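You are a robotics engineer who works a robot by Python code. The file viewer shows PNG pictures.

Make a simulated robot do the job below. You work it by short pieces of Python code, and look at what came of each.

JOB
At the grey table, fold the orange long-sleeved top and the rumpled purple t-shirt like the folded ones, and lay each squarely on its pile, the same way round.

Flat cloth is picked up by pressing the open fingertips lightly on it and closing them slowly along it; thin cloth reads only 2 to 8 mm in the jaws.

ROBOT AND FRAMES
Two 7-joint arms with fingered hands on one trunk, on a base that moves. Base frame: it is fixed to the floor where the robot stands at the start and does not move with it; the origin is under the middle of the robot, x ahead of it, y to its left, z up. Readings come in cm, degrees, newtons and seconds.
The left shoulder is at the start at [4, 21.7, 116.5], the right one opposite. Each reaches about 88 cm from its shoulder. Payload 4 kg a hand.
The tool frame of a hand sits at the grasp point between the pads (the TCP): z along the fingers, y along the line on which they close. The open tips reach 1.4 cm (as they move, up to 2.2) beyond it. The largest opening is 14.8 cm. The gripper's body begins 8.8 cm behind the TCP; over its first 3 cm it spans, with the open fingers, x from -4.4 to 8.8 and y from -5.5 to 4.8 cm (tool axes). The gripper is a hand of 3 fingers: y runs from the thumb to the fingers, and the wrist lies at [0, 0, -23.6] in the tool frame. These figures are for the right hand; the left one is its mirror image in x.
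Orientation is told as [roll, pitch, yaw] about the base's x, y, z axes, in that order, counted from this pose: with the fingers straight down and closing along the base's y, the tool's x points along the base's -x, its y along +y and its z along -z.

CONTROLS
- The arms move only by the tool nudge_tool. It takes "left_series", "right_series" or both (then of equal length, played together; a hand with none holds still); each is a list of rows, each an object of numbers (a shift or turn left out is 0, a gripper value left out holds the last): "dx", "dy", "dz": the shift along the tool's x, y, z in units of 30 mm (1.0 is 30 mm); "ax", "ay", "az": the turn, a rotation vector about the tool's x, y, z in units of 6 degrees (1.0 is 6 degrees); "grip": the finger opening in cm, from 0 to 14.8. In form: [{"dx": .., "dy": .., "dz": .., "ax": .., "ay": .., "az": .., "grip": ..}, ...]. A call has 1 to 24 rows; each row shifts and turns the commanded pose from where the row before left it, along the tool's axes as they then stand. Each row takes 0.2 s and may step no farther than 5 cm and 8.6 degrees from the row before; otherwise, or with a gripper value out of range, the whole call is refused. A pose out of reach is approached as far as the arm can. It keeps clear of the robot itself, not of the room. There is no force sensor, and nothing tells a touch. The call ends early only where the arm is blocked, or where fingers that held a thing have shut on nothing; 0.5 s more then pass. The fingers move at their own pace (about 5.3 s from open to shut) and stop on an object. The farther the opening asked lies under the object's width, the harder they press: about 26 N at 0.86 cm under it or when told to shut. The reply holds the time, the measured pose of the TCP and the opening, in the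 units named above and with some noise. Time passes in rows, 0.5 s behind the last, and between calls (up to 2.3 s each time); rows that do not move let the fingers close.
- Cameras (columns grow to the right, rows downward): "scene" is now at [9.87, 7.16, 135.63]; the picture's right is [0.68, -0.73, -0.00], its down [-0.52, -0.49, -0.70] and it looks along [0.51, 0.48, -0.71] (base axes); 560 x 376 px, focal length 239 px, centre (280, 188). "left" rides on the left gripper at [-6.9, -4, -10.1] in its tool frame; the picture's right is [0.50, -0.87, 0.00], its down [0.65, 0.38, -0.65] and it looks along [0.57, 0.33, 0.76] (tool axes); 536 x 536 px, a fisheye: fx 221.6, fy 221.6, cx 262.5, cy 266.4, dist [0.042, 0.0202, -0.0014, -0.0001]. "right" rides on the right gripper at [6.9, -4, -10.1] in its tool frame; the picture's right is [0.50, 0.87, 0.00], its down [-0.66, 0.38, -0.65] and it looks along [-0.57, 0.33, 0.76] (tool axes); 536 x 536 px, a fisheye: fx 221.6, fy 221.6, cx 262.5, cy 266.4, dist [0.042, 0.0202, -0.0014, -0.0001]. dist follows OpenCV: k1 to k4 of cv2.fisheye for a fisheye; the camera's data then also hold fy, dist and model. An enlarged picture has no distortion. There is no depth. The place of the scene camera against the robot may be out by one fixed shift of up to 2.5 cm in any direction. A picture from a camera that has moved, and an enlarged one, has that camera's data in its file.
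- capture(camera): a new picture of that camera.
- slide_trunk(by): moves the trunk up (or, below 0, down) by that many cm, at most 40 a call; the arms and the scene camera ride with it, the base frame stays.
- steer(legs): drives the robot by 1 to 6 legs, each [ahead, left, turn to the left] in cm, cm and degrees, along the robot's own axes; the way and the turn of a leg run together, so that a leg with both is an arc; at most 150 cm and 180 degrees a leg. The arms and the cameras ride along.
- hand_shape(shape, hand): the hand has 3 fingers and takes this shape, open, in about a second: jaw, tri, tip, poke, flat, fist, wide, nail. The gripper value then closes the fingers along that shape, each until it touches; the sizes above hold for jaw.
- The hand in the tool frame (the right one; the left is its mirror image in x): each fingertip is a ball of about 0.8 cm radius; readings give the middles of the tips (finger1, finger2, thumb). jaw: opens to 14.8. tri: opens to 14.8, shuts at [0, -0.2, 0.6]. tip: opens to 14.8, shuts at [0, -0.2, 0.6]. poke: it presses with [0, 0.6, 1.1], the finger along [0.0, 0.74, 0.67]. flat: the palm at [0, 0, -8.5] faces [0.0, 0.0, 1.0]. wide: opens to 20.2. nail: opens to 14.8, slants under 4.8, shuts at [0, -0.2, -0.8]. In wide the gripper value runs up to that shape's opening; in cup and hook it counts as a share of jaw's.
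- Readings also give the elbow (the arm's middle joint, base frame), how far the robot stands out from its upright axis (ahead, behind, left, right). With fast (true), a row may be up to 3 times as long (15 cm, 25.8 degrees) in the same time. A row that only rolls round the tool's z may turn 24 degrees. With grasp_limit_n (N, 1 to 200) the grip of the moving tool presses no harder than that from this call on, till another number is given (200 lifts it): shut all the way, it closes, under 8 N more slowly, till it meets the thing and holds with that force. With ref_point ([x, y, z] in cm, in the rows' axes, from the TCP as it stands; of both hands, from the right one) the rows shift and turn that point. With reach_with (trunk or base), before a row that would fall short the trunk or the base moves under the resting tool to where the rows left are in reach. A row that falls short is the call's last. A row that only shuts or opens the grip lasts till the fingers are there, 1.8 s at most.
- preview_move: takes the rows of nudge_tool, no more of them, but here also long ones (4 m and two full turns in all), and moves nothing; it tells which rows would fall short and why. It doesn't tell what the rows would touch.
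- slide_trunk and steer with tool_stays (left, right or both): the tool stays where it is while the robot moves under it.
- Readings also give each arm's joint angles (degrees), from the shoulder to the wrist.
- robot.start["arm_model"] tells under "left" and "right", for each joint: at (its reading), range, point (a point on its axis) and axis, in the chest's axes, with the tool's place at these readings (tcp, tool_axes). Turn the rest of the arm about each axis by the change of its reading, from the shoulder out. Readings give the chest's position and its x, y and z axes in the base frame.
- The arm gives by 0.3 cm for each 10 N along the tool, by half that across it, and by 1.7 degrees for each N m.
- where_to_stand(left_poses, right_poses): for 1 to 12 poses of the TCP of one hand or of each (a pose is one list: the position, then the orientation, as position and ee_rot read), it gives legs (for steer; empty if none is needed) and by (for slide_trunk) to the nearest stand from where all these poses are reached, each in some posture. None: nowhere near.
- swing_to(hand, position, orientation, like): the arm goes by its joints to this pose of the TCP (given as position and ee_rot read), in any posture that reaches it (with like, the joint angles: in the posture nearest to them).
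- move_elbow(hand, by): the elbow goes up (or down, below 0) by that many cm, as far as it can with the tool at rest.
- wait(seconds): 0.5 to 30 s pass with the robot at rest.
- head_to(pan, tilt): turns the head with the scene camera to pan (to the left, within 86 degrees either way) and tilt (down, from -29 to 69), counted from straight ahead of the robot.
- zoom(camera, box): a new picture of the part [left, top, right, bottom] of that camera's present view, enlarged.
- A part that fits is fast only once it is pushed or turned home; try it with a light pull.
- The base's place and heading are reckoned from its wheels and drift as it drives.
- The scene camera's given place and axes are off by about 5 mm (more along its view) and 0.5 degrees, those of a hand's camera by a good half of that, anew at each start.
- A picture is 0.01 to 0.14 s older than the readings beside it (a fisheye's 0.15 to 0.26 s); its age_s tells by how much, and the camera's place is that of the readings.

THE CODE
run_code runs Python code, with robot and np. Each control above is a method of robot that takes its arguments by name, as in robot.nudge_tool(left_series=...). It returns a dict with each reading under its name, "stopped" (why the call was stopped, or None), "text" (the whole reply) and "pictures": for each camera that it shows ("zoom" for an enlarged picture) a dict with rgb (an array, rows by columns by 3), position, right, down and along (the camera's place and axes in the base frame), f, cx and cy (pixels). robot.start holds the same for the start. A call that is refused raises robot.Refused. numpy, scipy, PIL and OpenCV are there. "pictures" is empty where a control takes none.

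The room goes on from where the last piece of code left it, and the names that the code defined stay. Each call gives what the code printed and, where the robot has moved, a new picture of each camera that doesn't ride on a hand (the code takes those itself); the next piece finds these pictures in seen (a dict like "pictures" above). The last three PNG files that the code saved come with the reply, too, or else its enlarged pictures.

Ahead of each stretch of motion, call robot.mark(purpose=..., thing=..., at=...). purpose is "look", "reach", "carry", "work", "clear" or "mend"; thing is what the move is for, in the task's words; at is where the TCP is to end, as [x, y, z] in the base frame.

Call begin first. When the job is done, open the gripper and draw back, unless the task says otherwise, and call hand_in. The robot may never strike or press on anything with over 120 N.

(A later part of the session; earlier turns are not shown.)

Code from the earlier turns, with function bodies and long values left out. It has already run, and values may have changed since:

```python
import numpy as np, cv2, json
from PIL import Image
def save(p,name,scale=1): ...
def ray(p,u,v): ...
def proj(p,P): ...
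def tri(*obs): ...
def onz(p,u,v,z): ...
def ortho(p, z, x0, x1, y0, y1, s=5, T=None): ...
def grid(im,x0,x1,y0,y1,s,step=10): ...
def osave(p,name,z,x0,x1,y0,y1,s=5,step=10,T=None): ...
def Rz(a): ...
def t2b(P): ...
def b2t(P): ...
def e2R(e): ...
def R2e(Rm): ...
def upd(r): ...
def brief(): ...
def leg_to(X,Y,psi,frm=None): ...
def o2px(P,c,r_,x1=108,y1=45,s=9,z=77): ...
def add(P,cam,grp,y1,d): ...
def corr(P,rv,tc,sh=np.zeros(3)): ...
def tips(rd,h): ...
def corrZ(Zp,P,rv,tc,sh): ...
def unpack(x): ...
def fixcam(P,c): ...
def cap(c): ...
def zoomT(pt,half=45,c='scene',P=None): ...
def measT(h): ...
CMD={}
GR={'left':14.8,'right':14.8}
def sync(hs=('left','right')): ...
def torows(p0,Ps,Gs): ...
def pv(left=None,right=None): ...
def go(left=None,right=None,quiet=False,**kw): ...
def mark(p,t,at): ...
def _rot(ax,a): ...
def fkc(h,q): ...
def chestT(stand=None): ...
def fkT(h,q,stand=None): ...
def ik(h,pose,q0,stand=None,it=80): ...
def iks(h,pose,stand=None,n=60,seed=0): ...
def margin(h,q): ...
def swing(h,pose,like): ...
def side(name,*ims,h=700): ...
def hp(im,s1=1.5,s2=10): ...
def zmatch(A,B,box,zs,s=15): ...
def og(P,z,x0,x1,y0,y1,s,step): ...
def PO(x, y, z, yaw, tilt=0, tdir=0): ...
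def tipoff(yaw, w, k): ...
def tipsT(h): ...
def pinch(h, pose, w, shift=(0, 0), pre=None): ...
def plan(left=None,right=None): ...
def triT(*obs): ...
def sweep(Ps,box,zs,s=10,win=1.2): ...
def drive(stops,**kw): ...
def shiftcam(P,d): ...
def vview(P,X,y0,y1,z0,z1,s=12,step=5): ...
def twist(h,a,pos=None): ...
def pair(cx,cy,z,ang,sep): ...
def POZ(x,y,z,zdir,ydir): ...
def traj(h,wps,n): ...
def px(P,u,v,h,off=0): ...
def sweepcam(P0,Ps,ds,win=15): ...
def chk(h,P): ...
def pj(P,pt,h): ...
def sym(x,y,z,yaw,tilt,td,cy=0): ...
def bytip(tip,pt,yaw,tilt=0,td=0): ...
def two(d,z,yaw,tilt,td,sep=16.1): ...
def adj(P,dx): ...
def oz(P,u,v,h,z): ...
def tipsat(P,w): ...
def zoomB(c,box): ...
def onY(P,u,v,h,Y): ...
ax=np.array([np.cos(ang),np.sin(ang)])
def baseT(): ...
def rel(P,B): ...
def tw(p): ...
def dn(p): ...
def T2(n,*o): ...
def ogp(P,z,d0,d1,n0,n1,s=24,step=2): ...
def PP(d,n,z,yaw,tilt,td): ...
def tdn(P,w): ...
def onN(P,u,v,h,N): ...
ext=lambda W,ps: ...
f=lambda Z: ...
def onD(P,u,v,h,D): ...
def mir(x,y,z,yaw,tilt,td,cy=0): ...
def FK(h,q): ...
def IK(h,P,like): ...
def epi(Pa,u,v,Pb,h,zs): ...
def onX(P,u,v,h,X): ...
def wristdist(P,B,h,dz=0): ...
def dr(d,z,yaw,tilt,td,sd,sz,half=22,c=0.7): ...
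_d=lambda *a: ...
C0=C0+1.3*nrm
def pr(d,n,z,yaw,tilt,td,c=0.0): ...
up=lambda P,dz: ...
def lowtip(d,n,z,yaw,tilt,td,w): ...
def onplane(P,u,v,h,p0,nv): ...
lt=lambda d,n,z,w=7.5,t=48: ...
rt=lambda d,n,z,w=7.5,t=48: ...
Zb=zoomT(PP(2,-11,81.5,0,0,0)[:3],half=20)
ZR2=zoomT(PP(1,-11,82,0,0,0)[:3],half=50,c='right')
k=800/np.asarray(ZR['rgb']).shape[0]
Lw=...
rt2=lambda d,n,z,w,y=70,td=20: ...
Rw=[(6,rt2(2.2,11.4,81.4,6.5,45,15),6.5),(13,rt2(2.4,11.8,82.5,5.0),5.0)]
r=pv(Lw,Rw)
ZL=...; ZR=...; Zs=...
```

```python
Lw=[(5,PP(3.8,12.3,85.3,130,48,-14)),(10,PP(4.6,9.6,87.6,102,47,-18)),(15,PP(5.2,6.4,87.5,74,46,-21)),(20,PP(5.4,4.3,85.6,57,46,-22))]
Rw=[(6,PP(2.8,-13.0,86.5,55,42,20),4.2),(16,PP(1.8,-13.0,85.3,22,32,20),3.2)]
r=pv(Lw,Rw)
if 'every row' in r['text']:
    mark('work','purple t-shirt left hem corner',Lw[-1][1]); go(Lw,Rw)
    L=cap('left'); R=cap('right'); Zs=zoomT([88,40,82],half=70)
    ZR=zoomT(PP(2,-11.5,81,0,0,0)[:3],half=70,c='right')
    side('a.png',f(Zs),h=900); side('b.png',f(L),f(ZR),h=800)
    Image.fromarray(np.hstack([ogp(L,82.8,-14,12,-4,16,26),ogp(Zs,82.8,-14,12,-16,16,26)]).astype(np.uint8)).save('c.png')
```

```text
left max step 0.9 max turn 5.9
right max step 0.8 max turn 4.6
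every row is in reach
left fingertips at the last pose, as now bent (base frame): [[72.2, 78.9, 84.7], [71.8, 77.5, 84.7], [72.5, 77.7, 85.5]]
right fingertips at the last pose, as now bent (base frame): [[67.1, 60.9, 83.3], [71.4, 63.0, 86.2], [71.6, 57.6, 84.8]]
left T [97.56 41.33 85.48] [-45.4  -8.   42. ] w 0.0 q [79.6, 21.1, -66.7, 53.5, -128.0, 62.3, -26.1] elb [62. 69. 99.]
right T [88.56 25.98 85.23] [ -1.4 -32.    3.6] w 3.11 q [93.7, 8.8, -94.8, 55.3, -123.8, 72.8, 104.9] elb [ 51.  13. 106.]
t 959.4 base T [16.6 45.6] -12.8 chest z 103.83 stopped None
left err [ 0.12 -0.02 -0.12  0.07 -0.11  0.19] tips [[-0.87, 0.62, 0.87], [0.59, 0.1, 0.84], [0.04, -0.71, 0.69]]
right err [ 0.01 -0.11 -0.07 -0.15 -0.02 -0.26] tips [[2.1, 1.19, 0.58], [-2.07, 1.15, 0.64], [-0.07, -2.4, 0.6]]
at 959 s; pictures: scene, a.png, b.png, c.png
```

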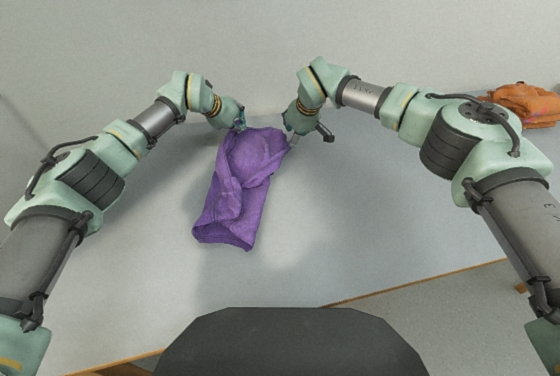

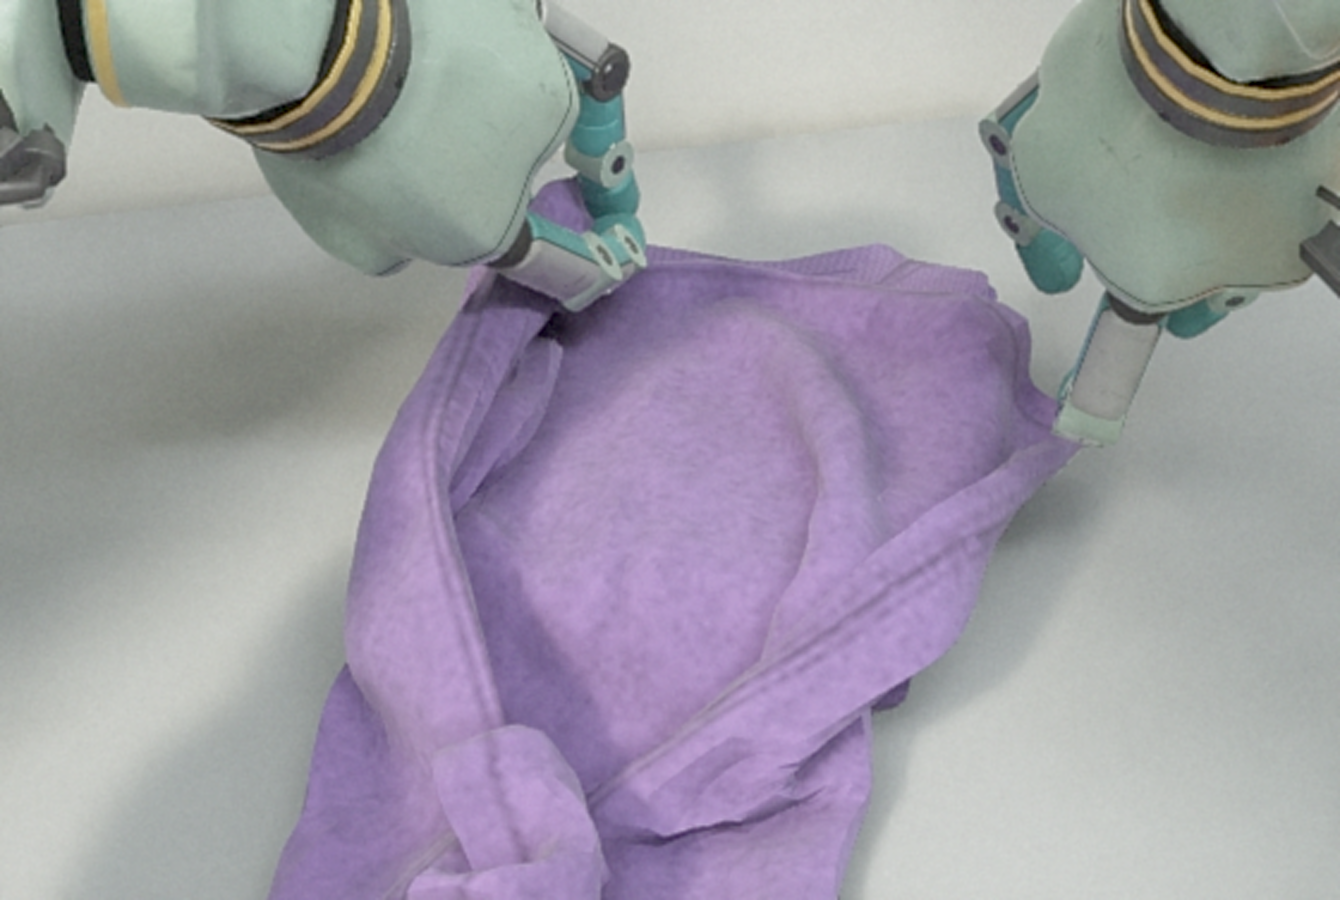

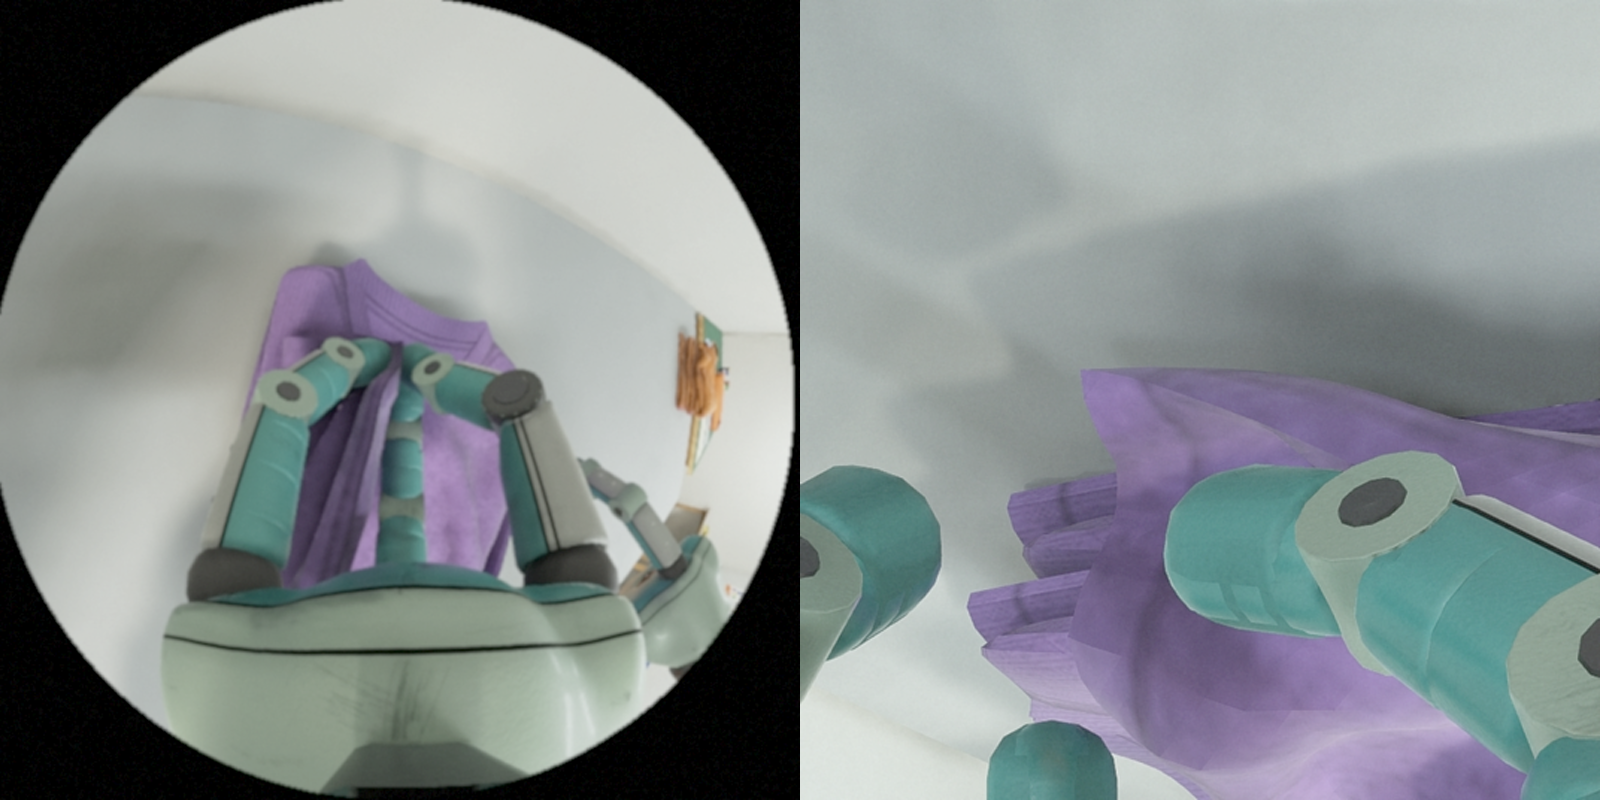

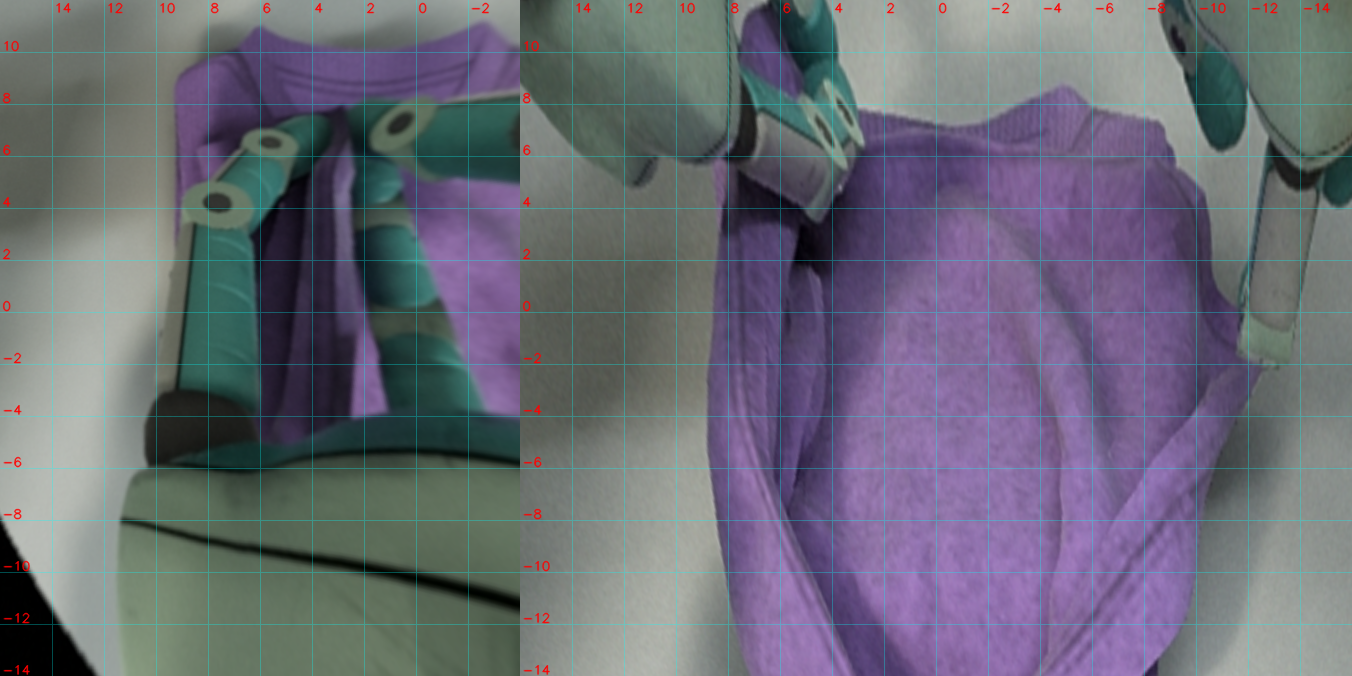

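```python
a=PP(5.8,1.6,85.3,55,45,-22)
Lw=[(6,a,0),(7,a,2.2),(11,PP(5.8,1.2,85.6,55,45,-22),2.2),(14,PP(5.4,0.2,87.0,55,45,-22),2.4),(19,PP(3,2.5,92,62,45,-22),2.8)]
r=pv(Lw,None)
if 'every row' in r['text']:
    go(Lw,None)
    L=cap('left'); R=cap('right'); Zs=zoomT([88,40,82],half=70)
    ZR=zoomT(PP(2,-11.5,81,0,0,0)[:3],half=70,c='right'); ZL=zoomT(PP(2,0,82,0,0,0)[:3],half=130,c='left')
    side('a.png',f(Zs),h=900); side('b.png',f(ZL),f(ZR),h=800)
    Image.fromarray(np.hstack([ogp(L,82.8,-14,12,-14,14,26),ogp(Zs,82.8,-14,12,-16,16,26)]).astype(np.uint8)).save('c.png')
```

```text
left max step 1.6 max turn 2.1
every row is in reach
left fingertips at the last pose, as now bent (base frame): [[69.9, 76.9, 90.9], [69.7, 75.4, 91.2], [70.3, 75.7, 91.9]]
left T [94.76 40.37 91.88] [-44.7  -4.5  45.6] w 2.65 q [85.6, 23.4, -68.8, 62.8, -130.9, 71.5, -15.1] elb [ 62.  70. 102.]
right T [88.56 25.98 85.22] [ -1.4 -32.    3.6] w 3.11 q [93.7, 8.8, -94.8, 55.3, -123.8, 72.8, 104.8] elb [ 51.  13. 106.]
t 964.1 base T [16.6 45.6] -12.8 chest z 103.83 stopped None
left err [ 0.16 -0.03 -0.12  0.14 -0.26  0.35] tips [[-1.9, 1.08, 0.59], [1.81, 1.12, 0.59], [0.0, -2.19, 0.56]]
at 964 s; pictures: scene, a.png, b.png, c.png
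```

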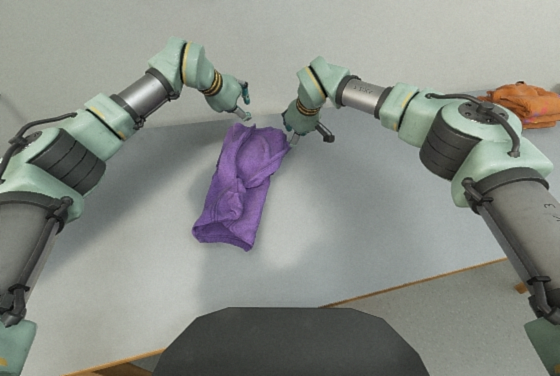

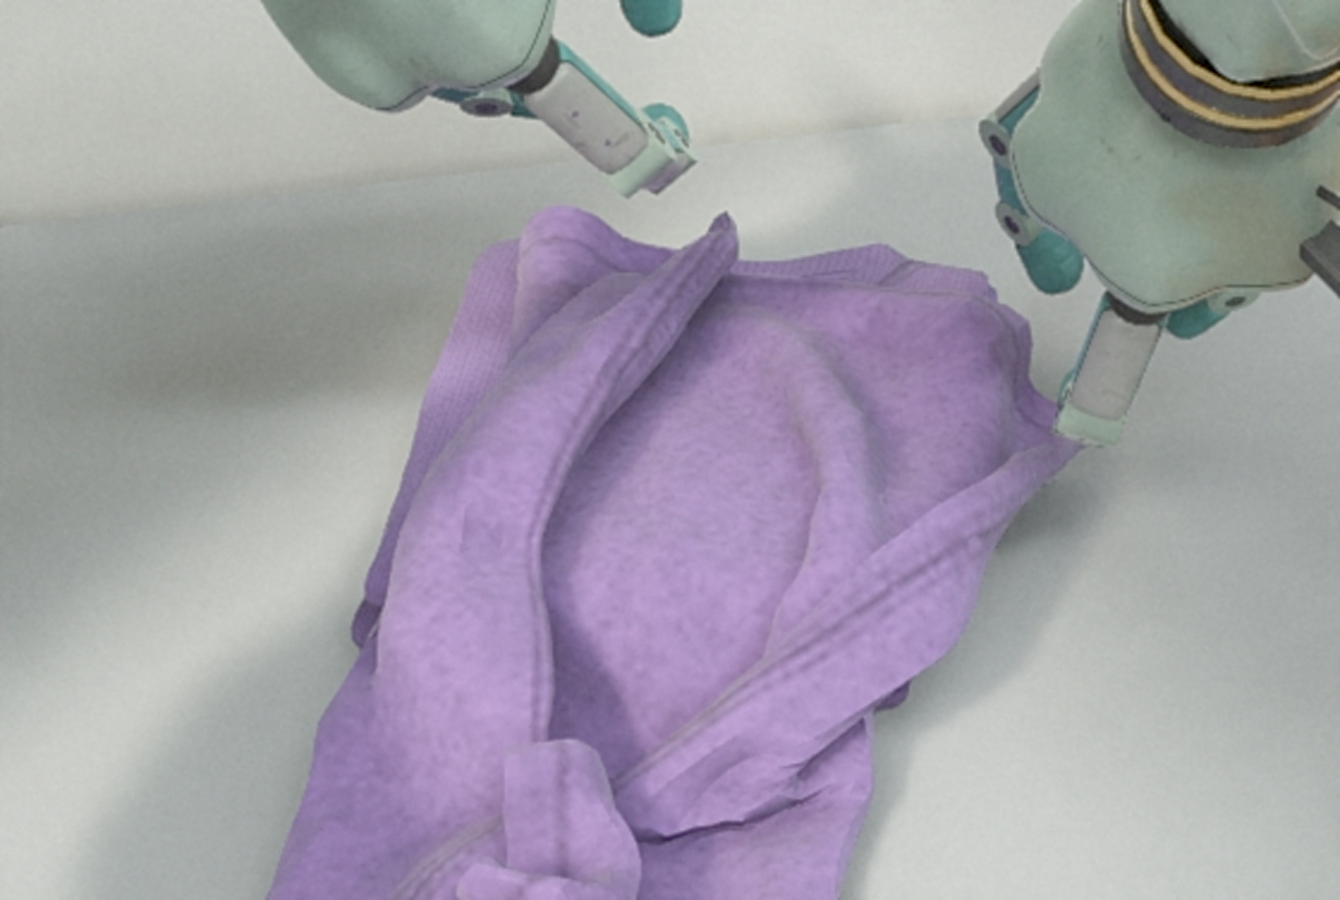

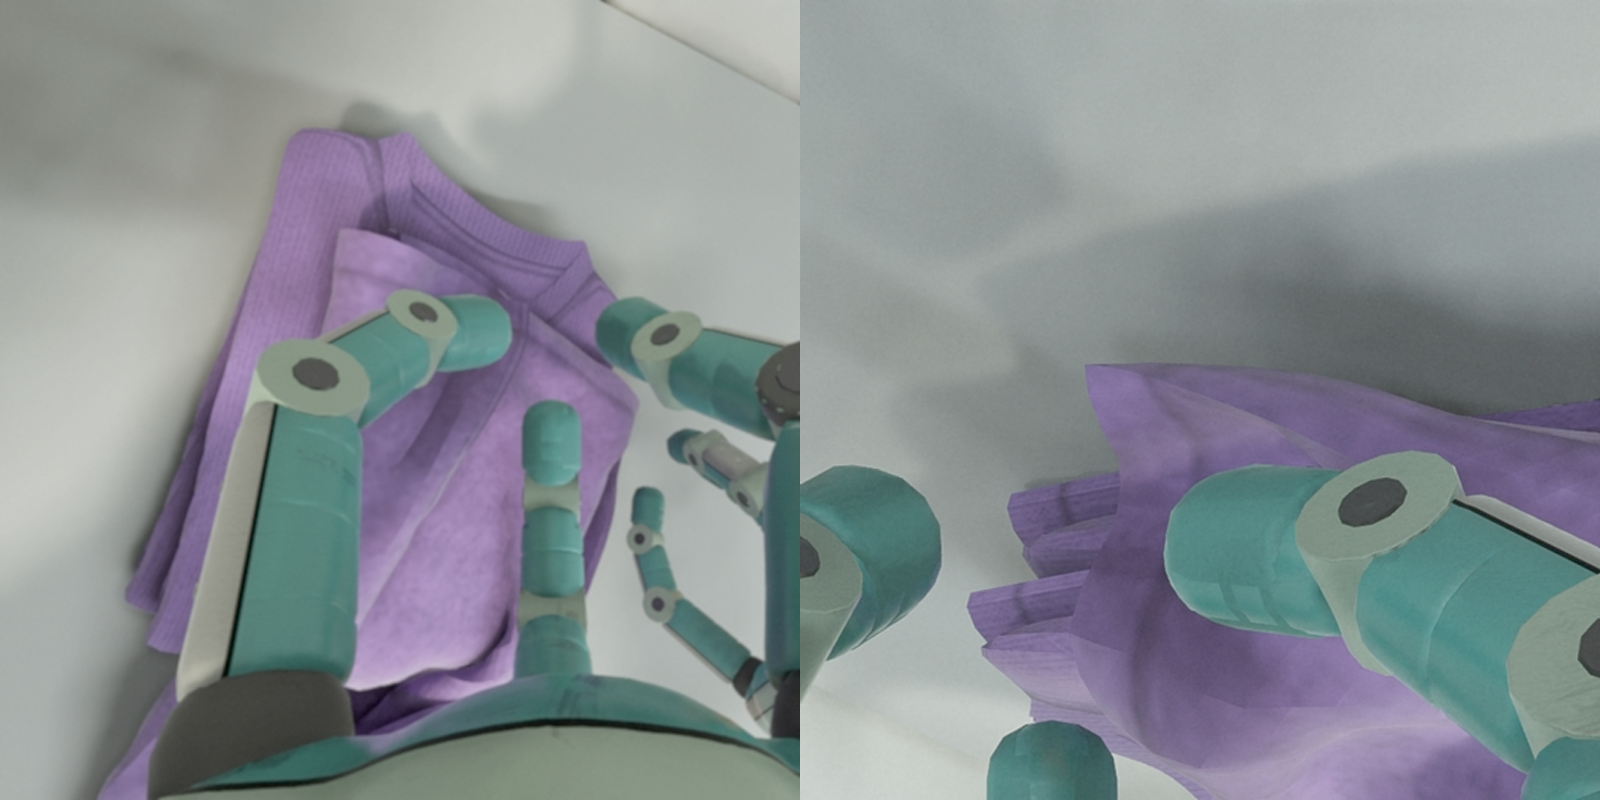

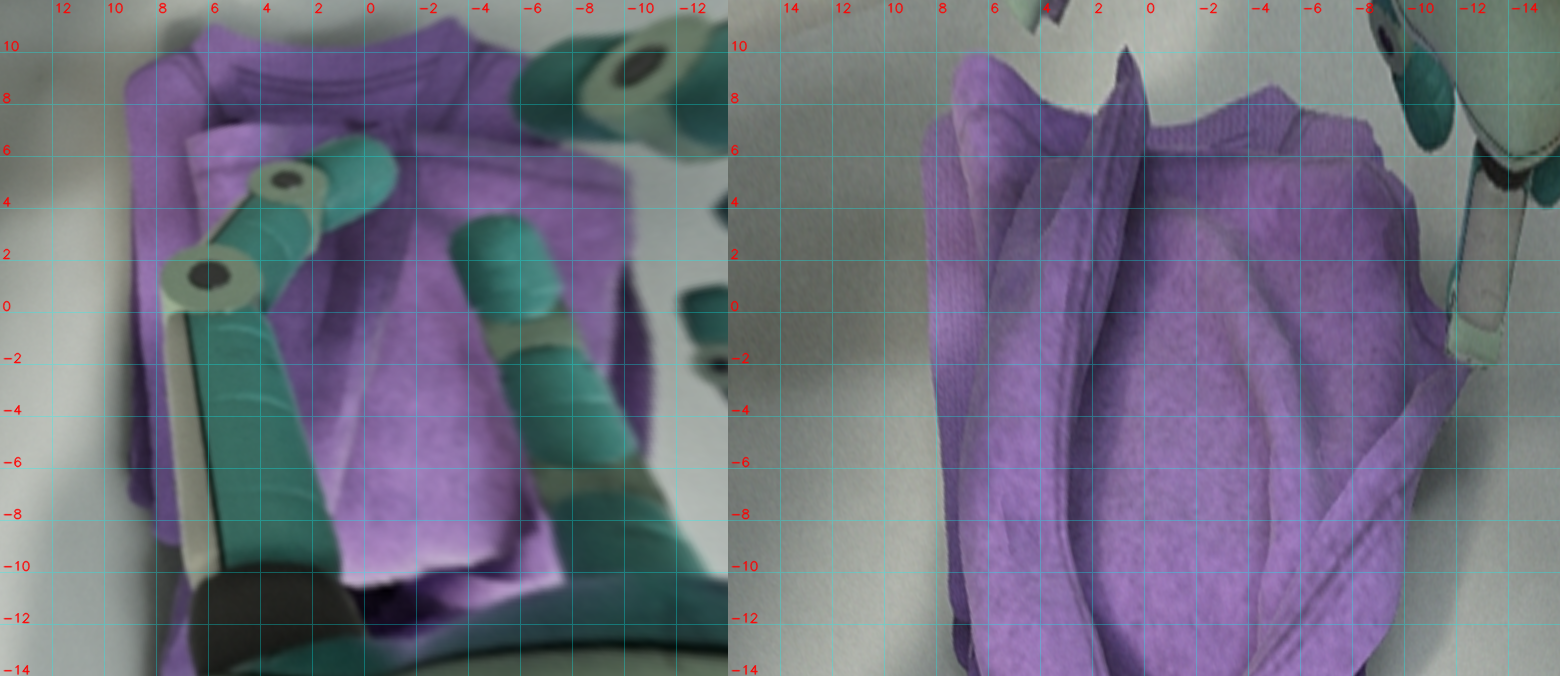

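```python
ZR0=ZR
for z in(79.5,80,80.5,81): print(dn(oz(ZR0,287,365,800,z)))
Lw=[(12,PP(-12,13,93,60,30,-35),2.8)]
Rw=[(8,PP(0.8,-14.3,83.0,22,32,20),3.2)]
r=pv(Lw,Rw)
if 'every row' in r['text']:
    mark('reach','purple t-shirt right hem corner',Rw[-1][1]); go(Lw,Rw)
    Zs=zoomT(PP(1,-10,81,0,0,0)[:3],half=28); ZR=zoomT(PP(2,-11.5,80.5,0,0,0)[:3],half=70,c='right')
    side('a.png',f(Zs),f(ZR),h=750)
    print([dn(t) for t in tipsT('right')])
```

```text
[  3.6 -12.3  79.5]
[  3.1 -12.6  80. ]
[  2.6 -13.   80.5]
[  2.1 -13.4  81. ]
left max step 2.3 max turn 2.1
right max step 0.5 max turn 0.0
every row is in reach
left fingertips at the last pose, as now bent (base frame): [[53.5, 86.8, 91.7], [52.0, 83.5, 91.9], [55.4, 84.0, 93.4]]
right fingertips at the last pose, as now bent (base frame): [[67.1, 59.3, 81.3], [70.2, 61.0, 83.5], [70.3, 57.0, 82.5]]
left T [83.73 55.09 92.88] [-30.    2.6  41.2] w 2.65 q [90.1, 45.9, -71.0, 85.4, -119.5, 94.3, -24.2] elb [ 58.  84. 105.]
right T [87.21 25.12 82.94] [ -1.4 -32.    3.6] w 3.11 q [93.1, 12.0, -97.6, 61.4, -124.1, 70.1, 109.8] elb [ 50.  11. 105.]
t 967.0 base T [16.6 45.6] -12.8 chest z 103.59 stopped None
left err [ 0.03 -0.03 -0.12 -0.09  0.1   0.37] tips [[-1.9, 1.08, 0.59], [1.81, 1.12, 0.59], [0.0, -2.19, 0.56]]
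right err [ 0.02 -0.05 -0.06 -0.15 -0.02 -0.26] tips [[2.1, 1.19, 0.58], [-2.07, 1.15, 0.64], [-0.07, -2.4, 0.6]]
[array([ -0.9, -13.8,  81.3]), array([  2.3, -12.5,  83.5]), array([  2.1, -16.5,  82.5])]
at 967 s; pictures: scene, a.png
```

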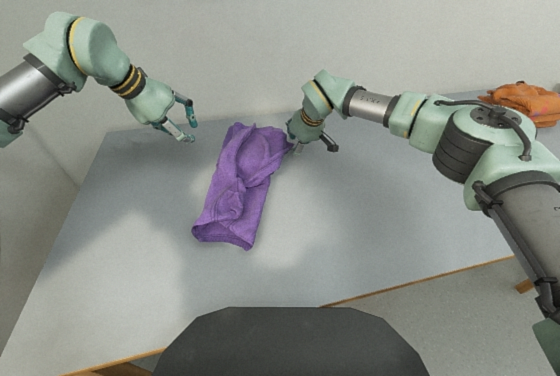

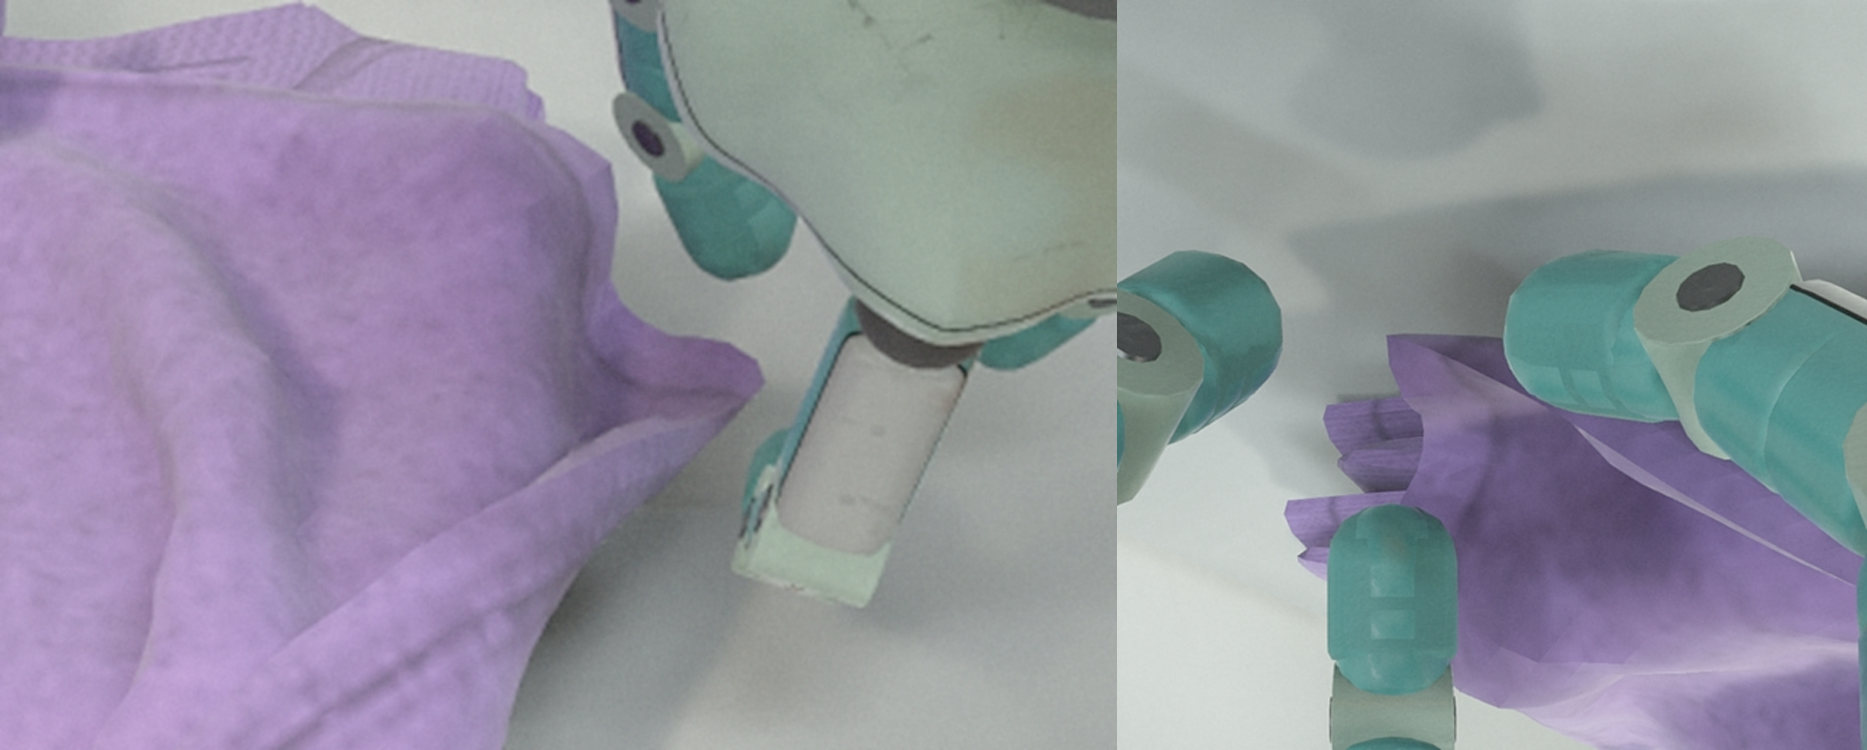

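```python
o=1117
T2('corner',px(Zs,764,380,750),px(ZR,1387-o,336,750),px(ZR0,287,365,800))
T2('corner RR',px(ZR,1387-o,336,750),px(ZR0,287,365,800))
T2('hem valley',px(Zs,640,327,750),px(ZR,1422-o,430,750),px(ZR0,320,470,800))
k=750/np.asarray(ZR['rgb']).shape[0]
for nm,(u,v) in dict(rolltop=(620,428),rolltop2=(560,462),rollout=(680,455),rollout2=(600,540)).items(): print(nm,[(dn(oz(Zs,u,v,750,z)).tolist(),(np.array(proj(ZR,t2b(oz(Zs,u,v,750,z))))*k+[o,0]).round(0).tolist()) for z in(79.5,80.5,81.5,82.5)])
```

```text
corner [89.3 25.8 80.3] d,n,z [  2.6 -13.   80.3] [0.14, 0.03, 0.12]
corner RR [89.9 26.  80. ] d,n,z [  3.1 -12.6  80. ] [0.01, 0.01]
hem valley [90.8 27.4 80.6] d,n,z [  3.5 -11.   80.6] [0.16, 0.11, 0.06]
rolltop [([2.1, -10.8, 79.5], [1519.0, 362.0]), ([0.6, -10.9, 80.5], [1574.0, 400.0]), ([-0.7, -11.0, 81.5], [1640.0, 451.0]), ([-2.2, -11.0, 82.5], [1725.0, 511.0])]
rolltop2 [([1.1, -10.0, 79.5], [1600.0, 380.0]), ([-0.3, -10.1, 80.5], [1658.0, 422.0]), ([-1.7, -10.2, 81.5], [1738.0, 474.0]), ([-3.1, -10.3, 82.5], [1823.0, 536.0])]
rollout [([1.5, -11.8, 79.5], [1511.0, 319.0]), ([0.0, -11.9, 80.5], [1574.0, 360.0]), ([-1.3, -11.9, 81.5], [1646.0, 411.0]), ([-2.7, -12.0, 82.5], [1732.0, 473.0])]
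rollout2 [([-0.9, -10.7, 79.5], [1689.0, 334.0]), ([-2.2, -10.9, 80.5], [1764.0, 377.0]), ([-3.6, -10.9, 81.5], [1860.0, 434.0]), ([-4.8, -11.0, 82.5], [1964.0, 502.0])]
at 967 s; pictures: none, as the robot has not moved
```

```python
a=PP(1.2,-12.35,81.1,22,32,20)
Rw=[(4,PP(0.7,-13.9,81.25,22,32,20),3.2),(9,a,3.2),(10,a,0),(16,PP(1.3,-12.0,81.0,22,32,20),0),(19,PP(1.3,-12.0,81.0,22,32,20),0),(25,PP(2.6,-12.0,84.3,30,36,20),0)]
r=pv(None,Rw)
if 'every row' in r['text']:
    go(None,Rw); GR['right']=0
    Zs=zoomT(PP(1,-8,83,0,0,0)[:3],half=40); ZR=zoomT(measT('right')[:3],half=80,c='right')
    side('a.png',f(Zs),f(ZR),h=750)
```

```text
right max step 0.9 max turn 2.2
every row is in reach
right fingertips at the last pose, as now bent (base frame): [[68.8, 61.5, 82.4], [71.5, 63.6, 84.9], [72.1, 59.6, 84.0]]
left T [83.73 55.06 92.89] [-29.9   2.7  41.2] w 2.65 q [90.1, 45.8, -71.0, 85.2, -119.5, 94.3, -24.3] elb [ 58.  83. 105.]
right T [89.64 26.65 84.23] [ -7.5 -35.5  13.8] w 0.0 q [93.2, 8.7, -97.5, 56.7, -124.7, 66.2, 102.9] elb [ 51.  13. 105.]
t 975.1 base T [16.6 45.6] -12.8 chest z 103.59 stopped None
right err [ 0.02 -0.13 -0.07 -0.31 -0.13  0.  ] tips [[0.63, 0.4, 0.67], [-0.84, 0.66, 0.79], [-0.04, -0.37, 0.7]]
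at 975 s; pictures: scene, a.png
```

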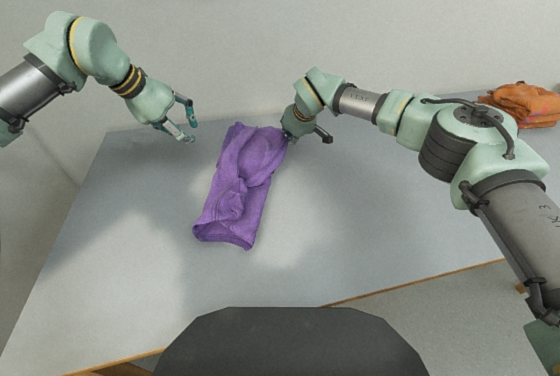

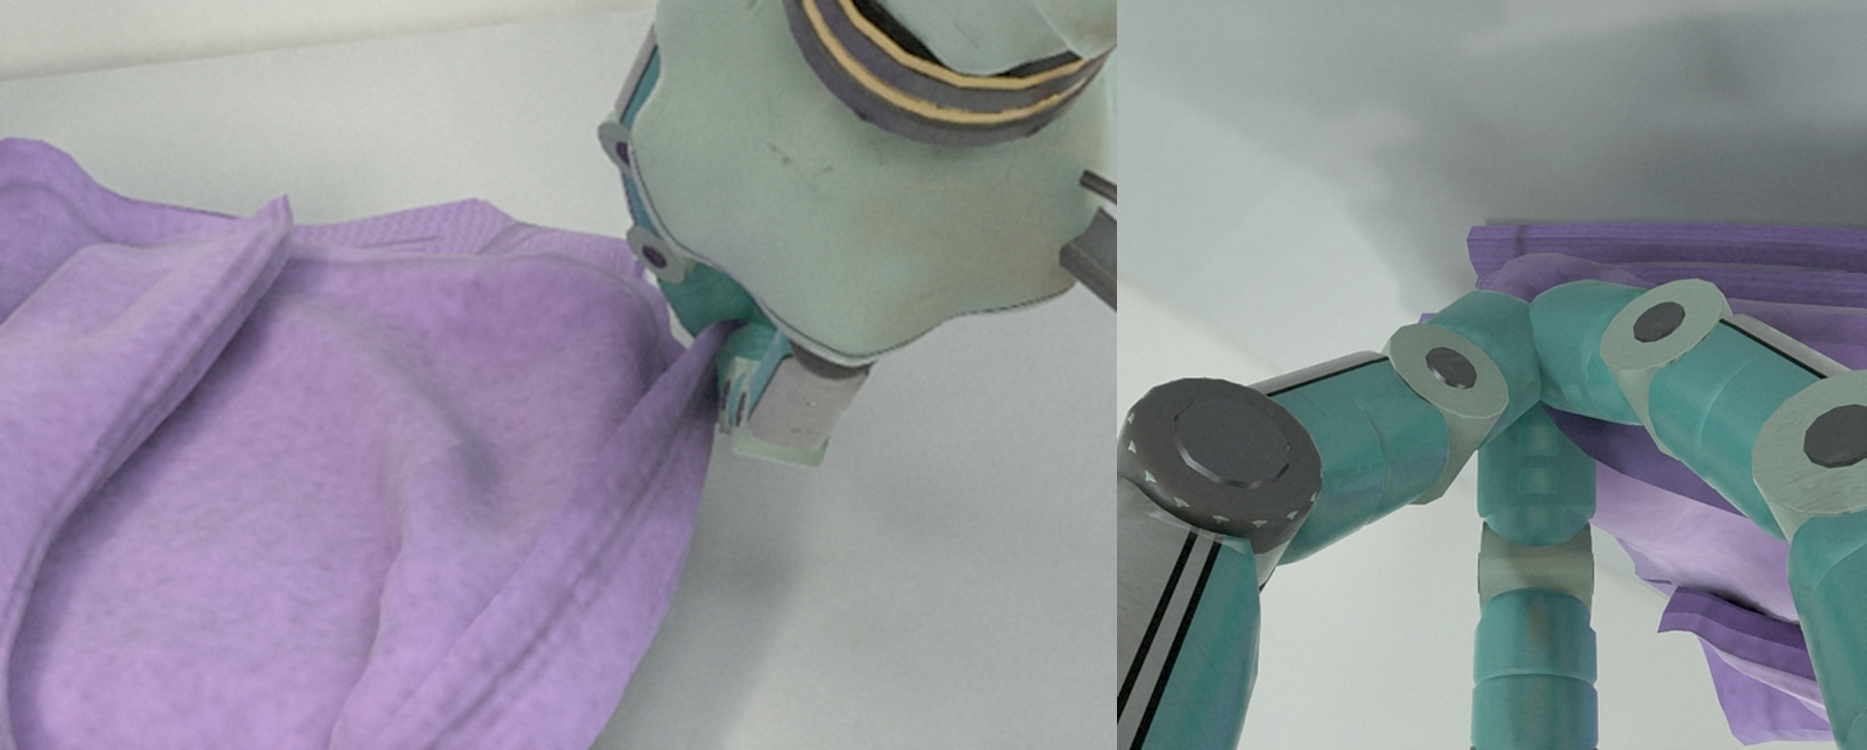

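```python
Rw=[(5,PP(3.8,-11.0,86.4,52,40,20)),(10,PP(4.8,-8.2,87.5,80,43,21)),(15,PP(5.4,-5.2,86.9,106,45,22)),(20,PP(5.6,-3.0,85.4,124,45,22))]
r=pv(None,Rw)
if 'every row' in r['text']:
    mark('work','purple t-shirt right hem corner',Rw[-1][1]); go(None,Rw)
    L=cap('left'); R=cap('right'); Zs=zoomT([88,40,82],half=70); ZL=zoomT(PP(0,-2,83,0,0,0)[:3],half=75,c='left')
    side('a.png',f(Zs),h=900); side('b.png',f(ZL),f(R),h=800)
    Image.fromarray(np.hstack([ogp(Zs,82.8,-14,12,-14,14,26),ogp(R,82.8,-14,12,-14,8,26)]).astype(np.uint8)).save('c.png')
```

```text
right max step 0.7 max turn 5.9
every row is in reach
right fingertips at the last pose, as now bent (base frame): [[73.1, 70.2, 84.7], [72.2, 71.3, 84.1], [73.2, 71.1, 85.1]]
left T [83.73 55.05 92.89] [-29.9   2.7  41.2] w 2.65 q [90.2, 45.7, -71.0, 85.3, -119.5, 94.4, -24.2] elb [ 58.  83. 105.]
right T [95.35 34.21 85.32] [-44.3   8.7 101.6] w 0.0 q [93.1, -7.3, -105.6, 34.6, -114.0, 51.2, 11.2] elb [ 52.  23. 105.]
t 981.5 base T [16.6 45.6] -12.8 chest z 103.59 stopped None
right err [ 0.03 -0.15 -0.08  0.07  0.25 -0.45] tips [[0.63, 0.4, 0.67], [-0.91, 0.58, 0.8], [-0.04, -0.37, 0.7]]
at 982 s; pictures: scene, a.png, b.png, c.png
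```

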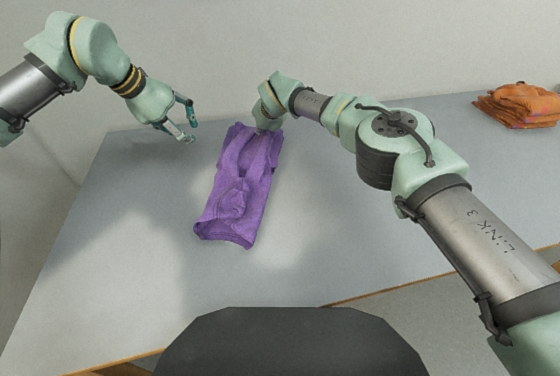

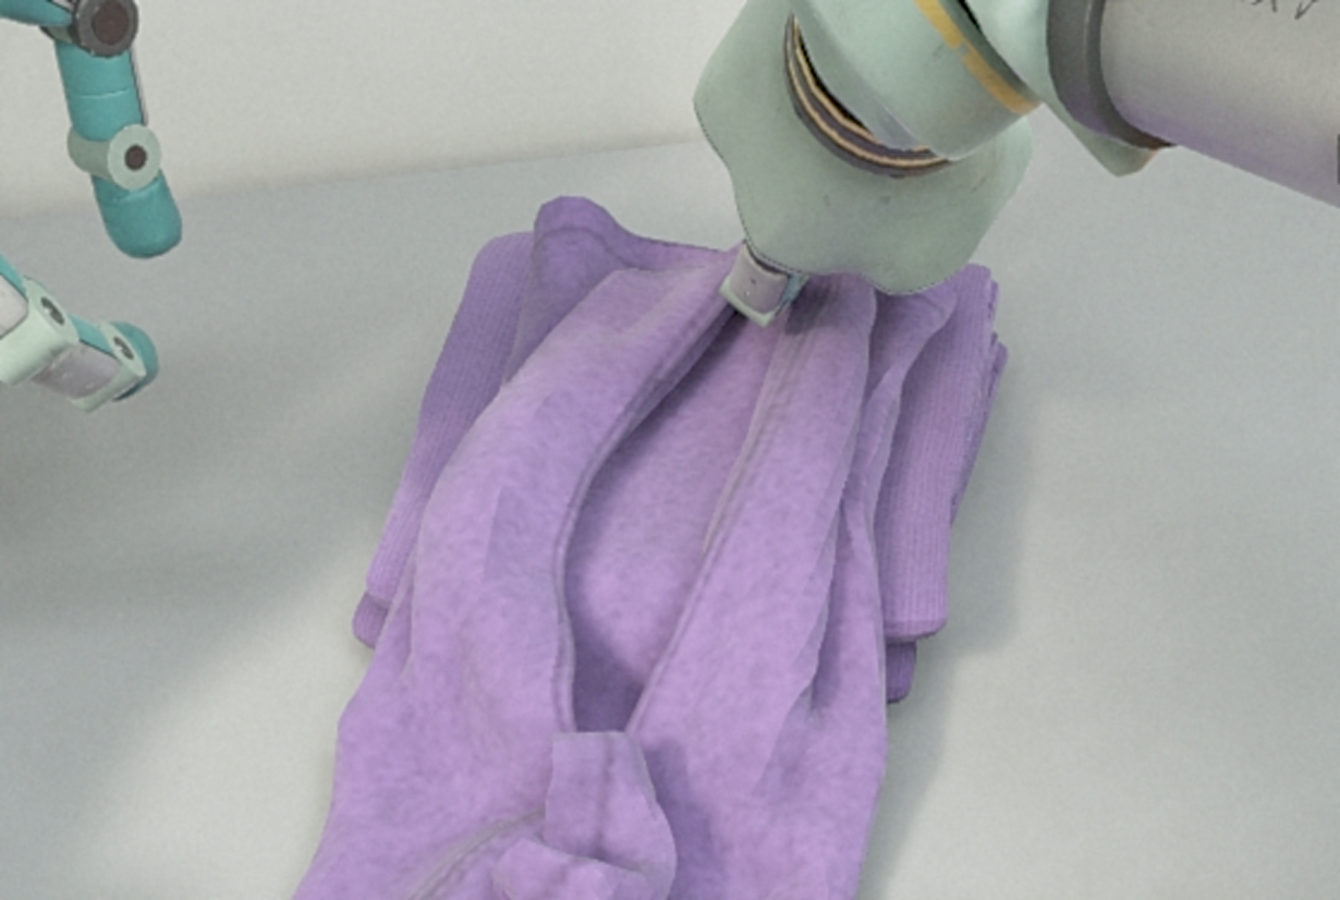

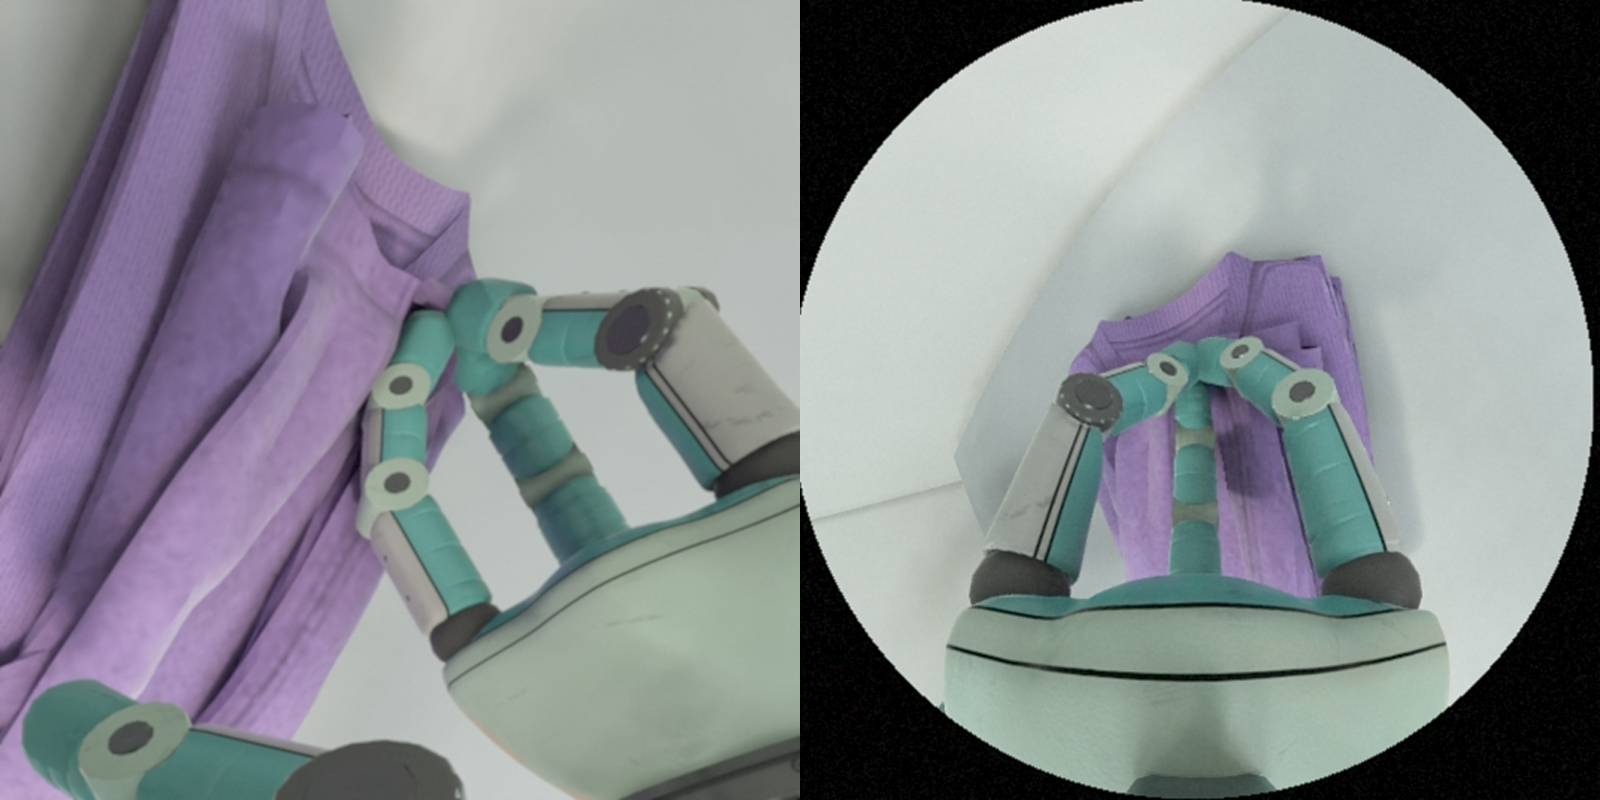

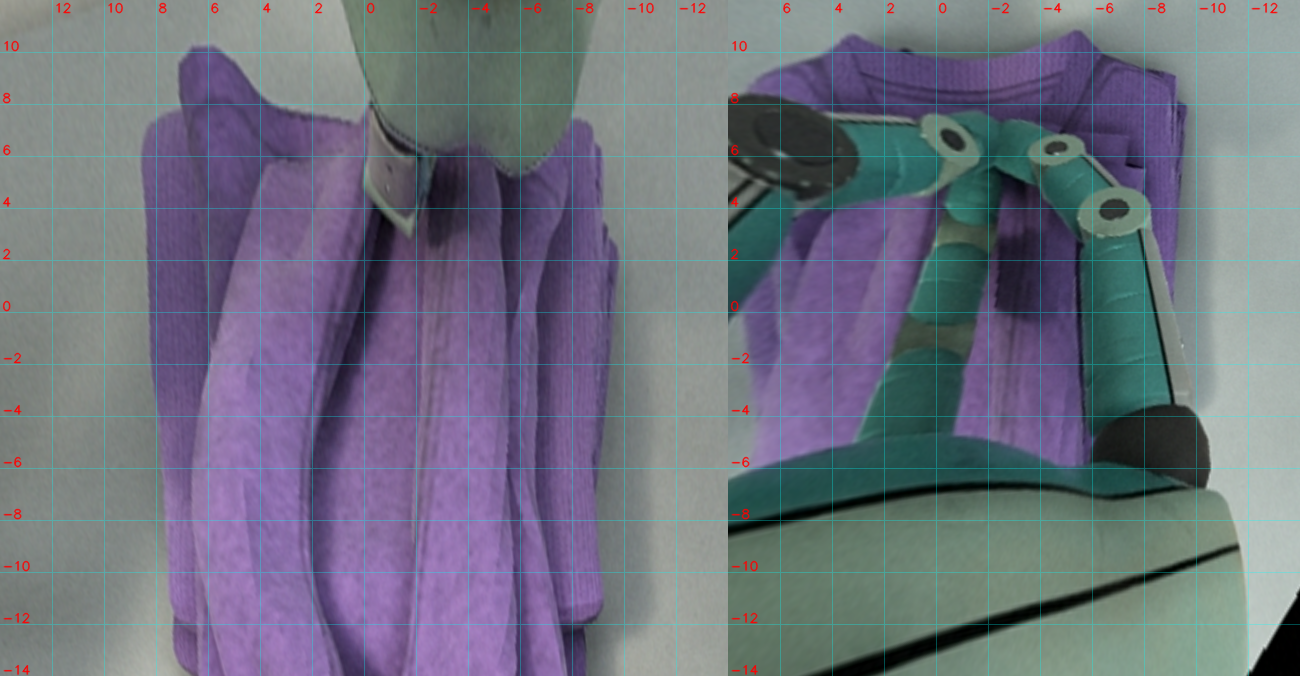

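```python
brief()
print(GR, CMD)
```

```text
left T [83.73 55.05 92.89] [-29.9   2.7  41.2] w 2.65 q [90.2, 45.7, -71.0, 85.3, -119.5, 94.4, -24.2] elb [ 58.  83. 105.]
right T [95.35 34.21 85.32] [-44.3   8.7 101.6] w 0.0 q [93.1, -7.3, -105.6, 34.6, -114.0, 51.2, 11.2] elb [ 52.  23. 105.]
t 981.5 base T [16.6 45.6] -12.8 chest z 103.59 stopped None
{'left': 2.8, 'right': 0} {'left': array([ 83.70757272,  55.11868415,  93.        , -29.90550141,   2.49761904,  40.83287395]), 'right': array([ 95.32119455,  34.36094371,  85.4       , -44.36708498,   8.45402524, 102.0475858 ])}
at 982 s; pictures: none, as the robot has not moved
```

```python
S=zoomT([*(C0+ax*(-12)),80],half=75); Lc=cap('left'); Rc=cap('right')
side('a.png',f(S),h=800)
side('b.png',f(Lc),f(Rc),h=800)
Image.fromarray(ogp(S,80,-42,16,-20,20,s=16).astype(np.uint8)).save('c.png')
```

```text
at 982 s; pictures: a.png, b.png, c.png
```

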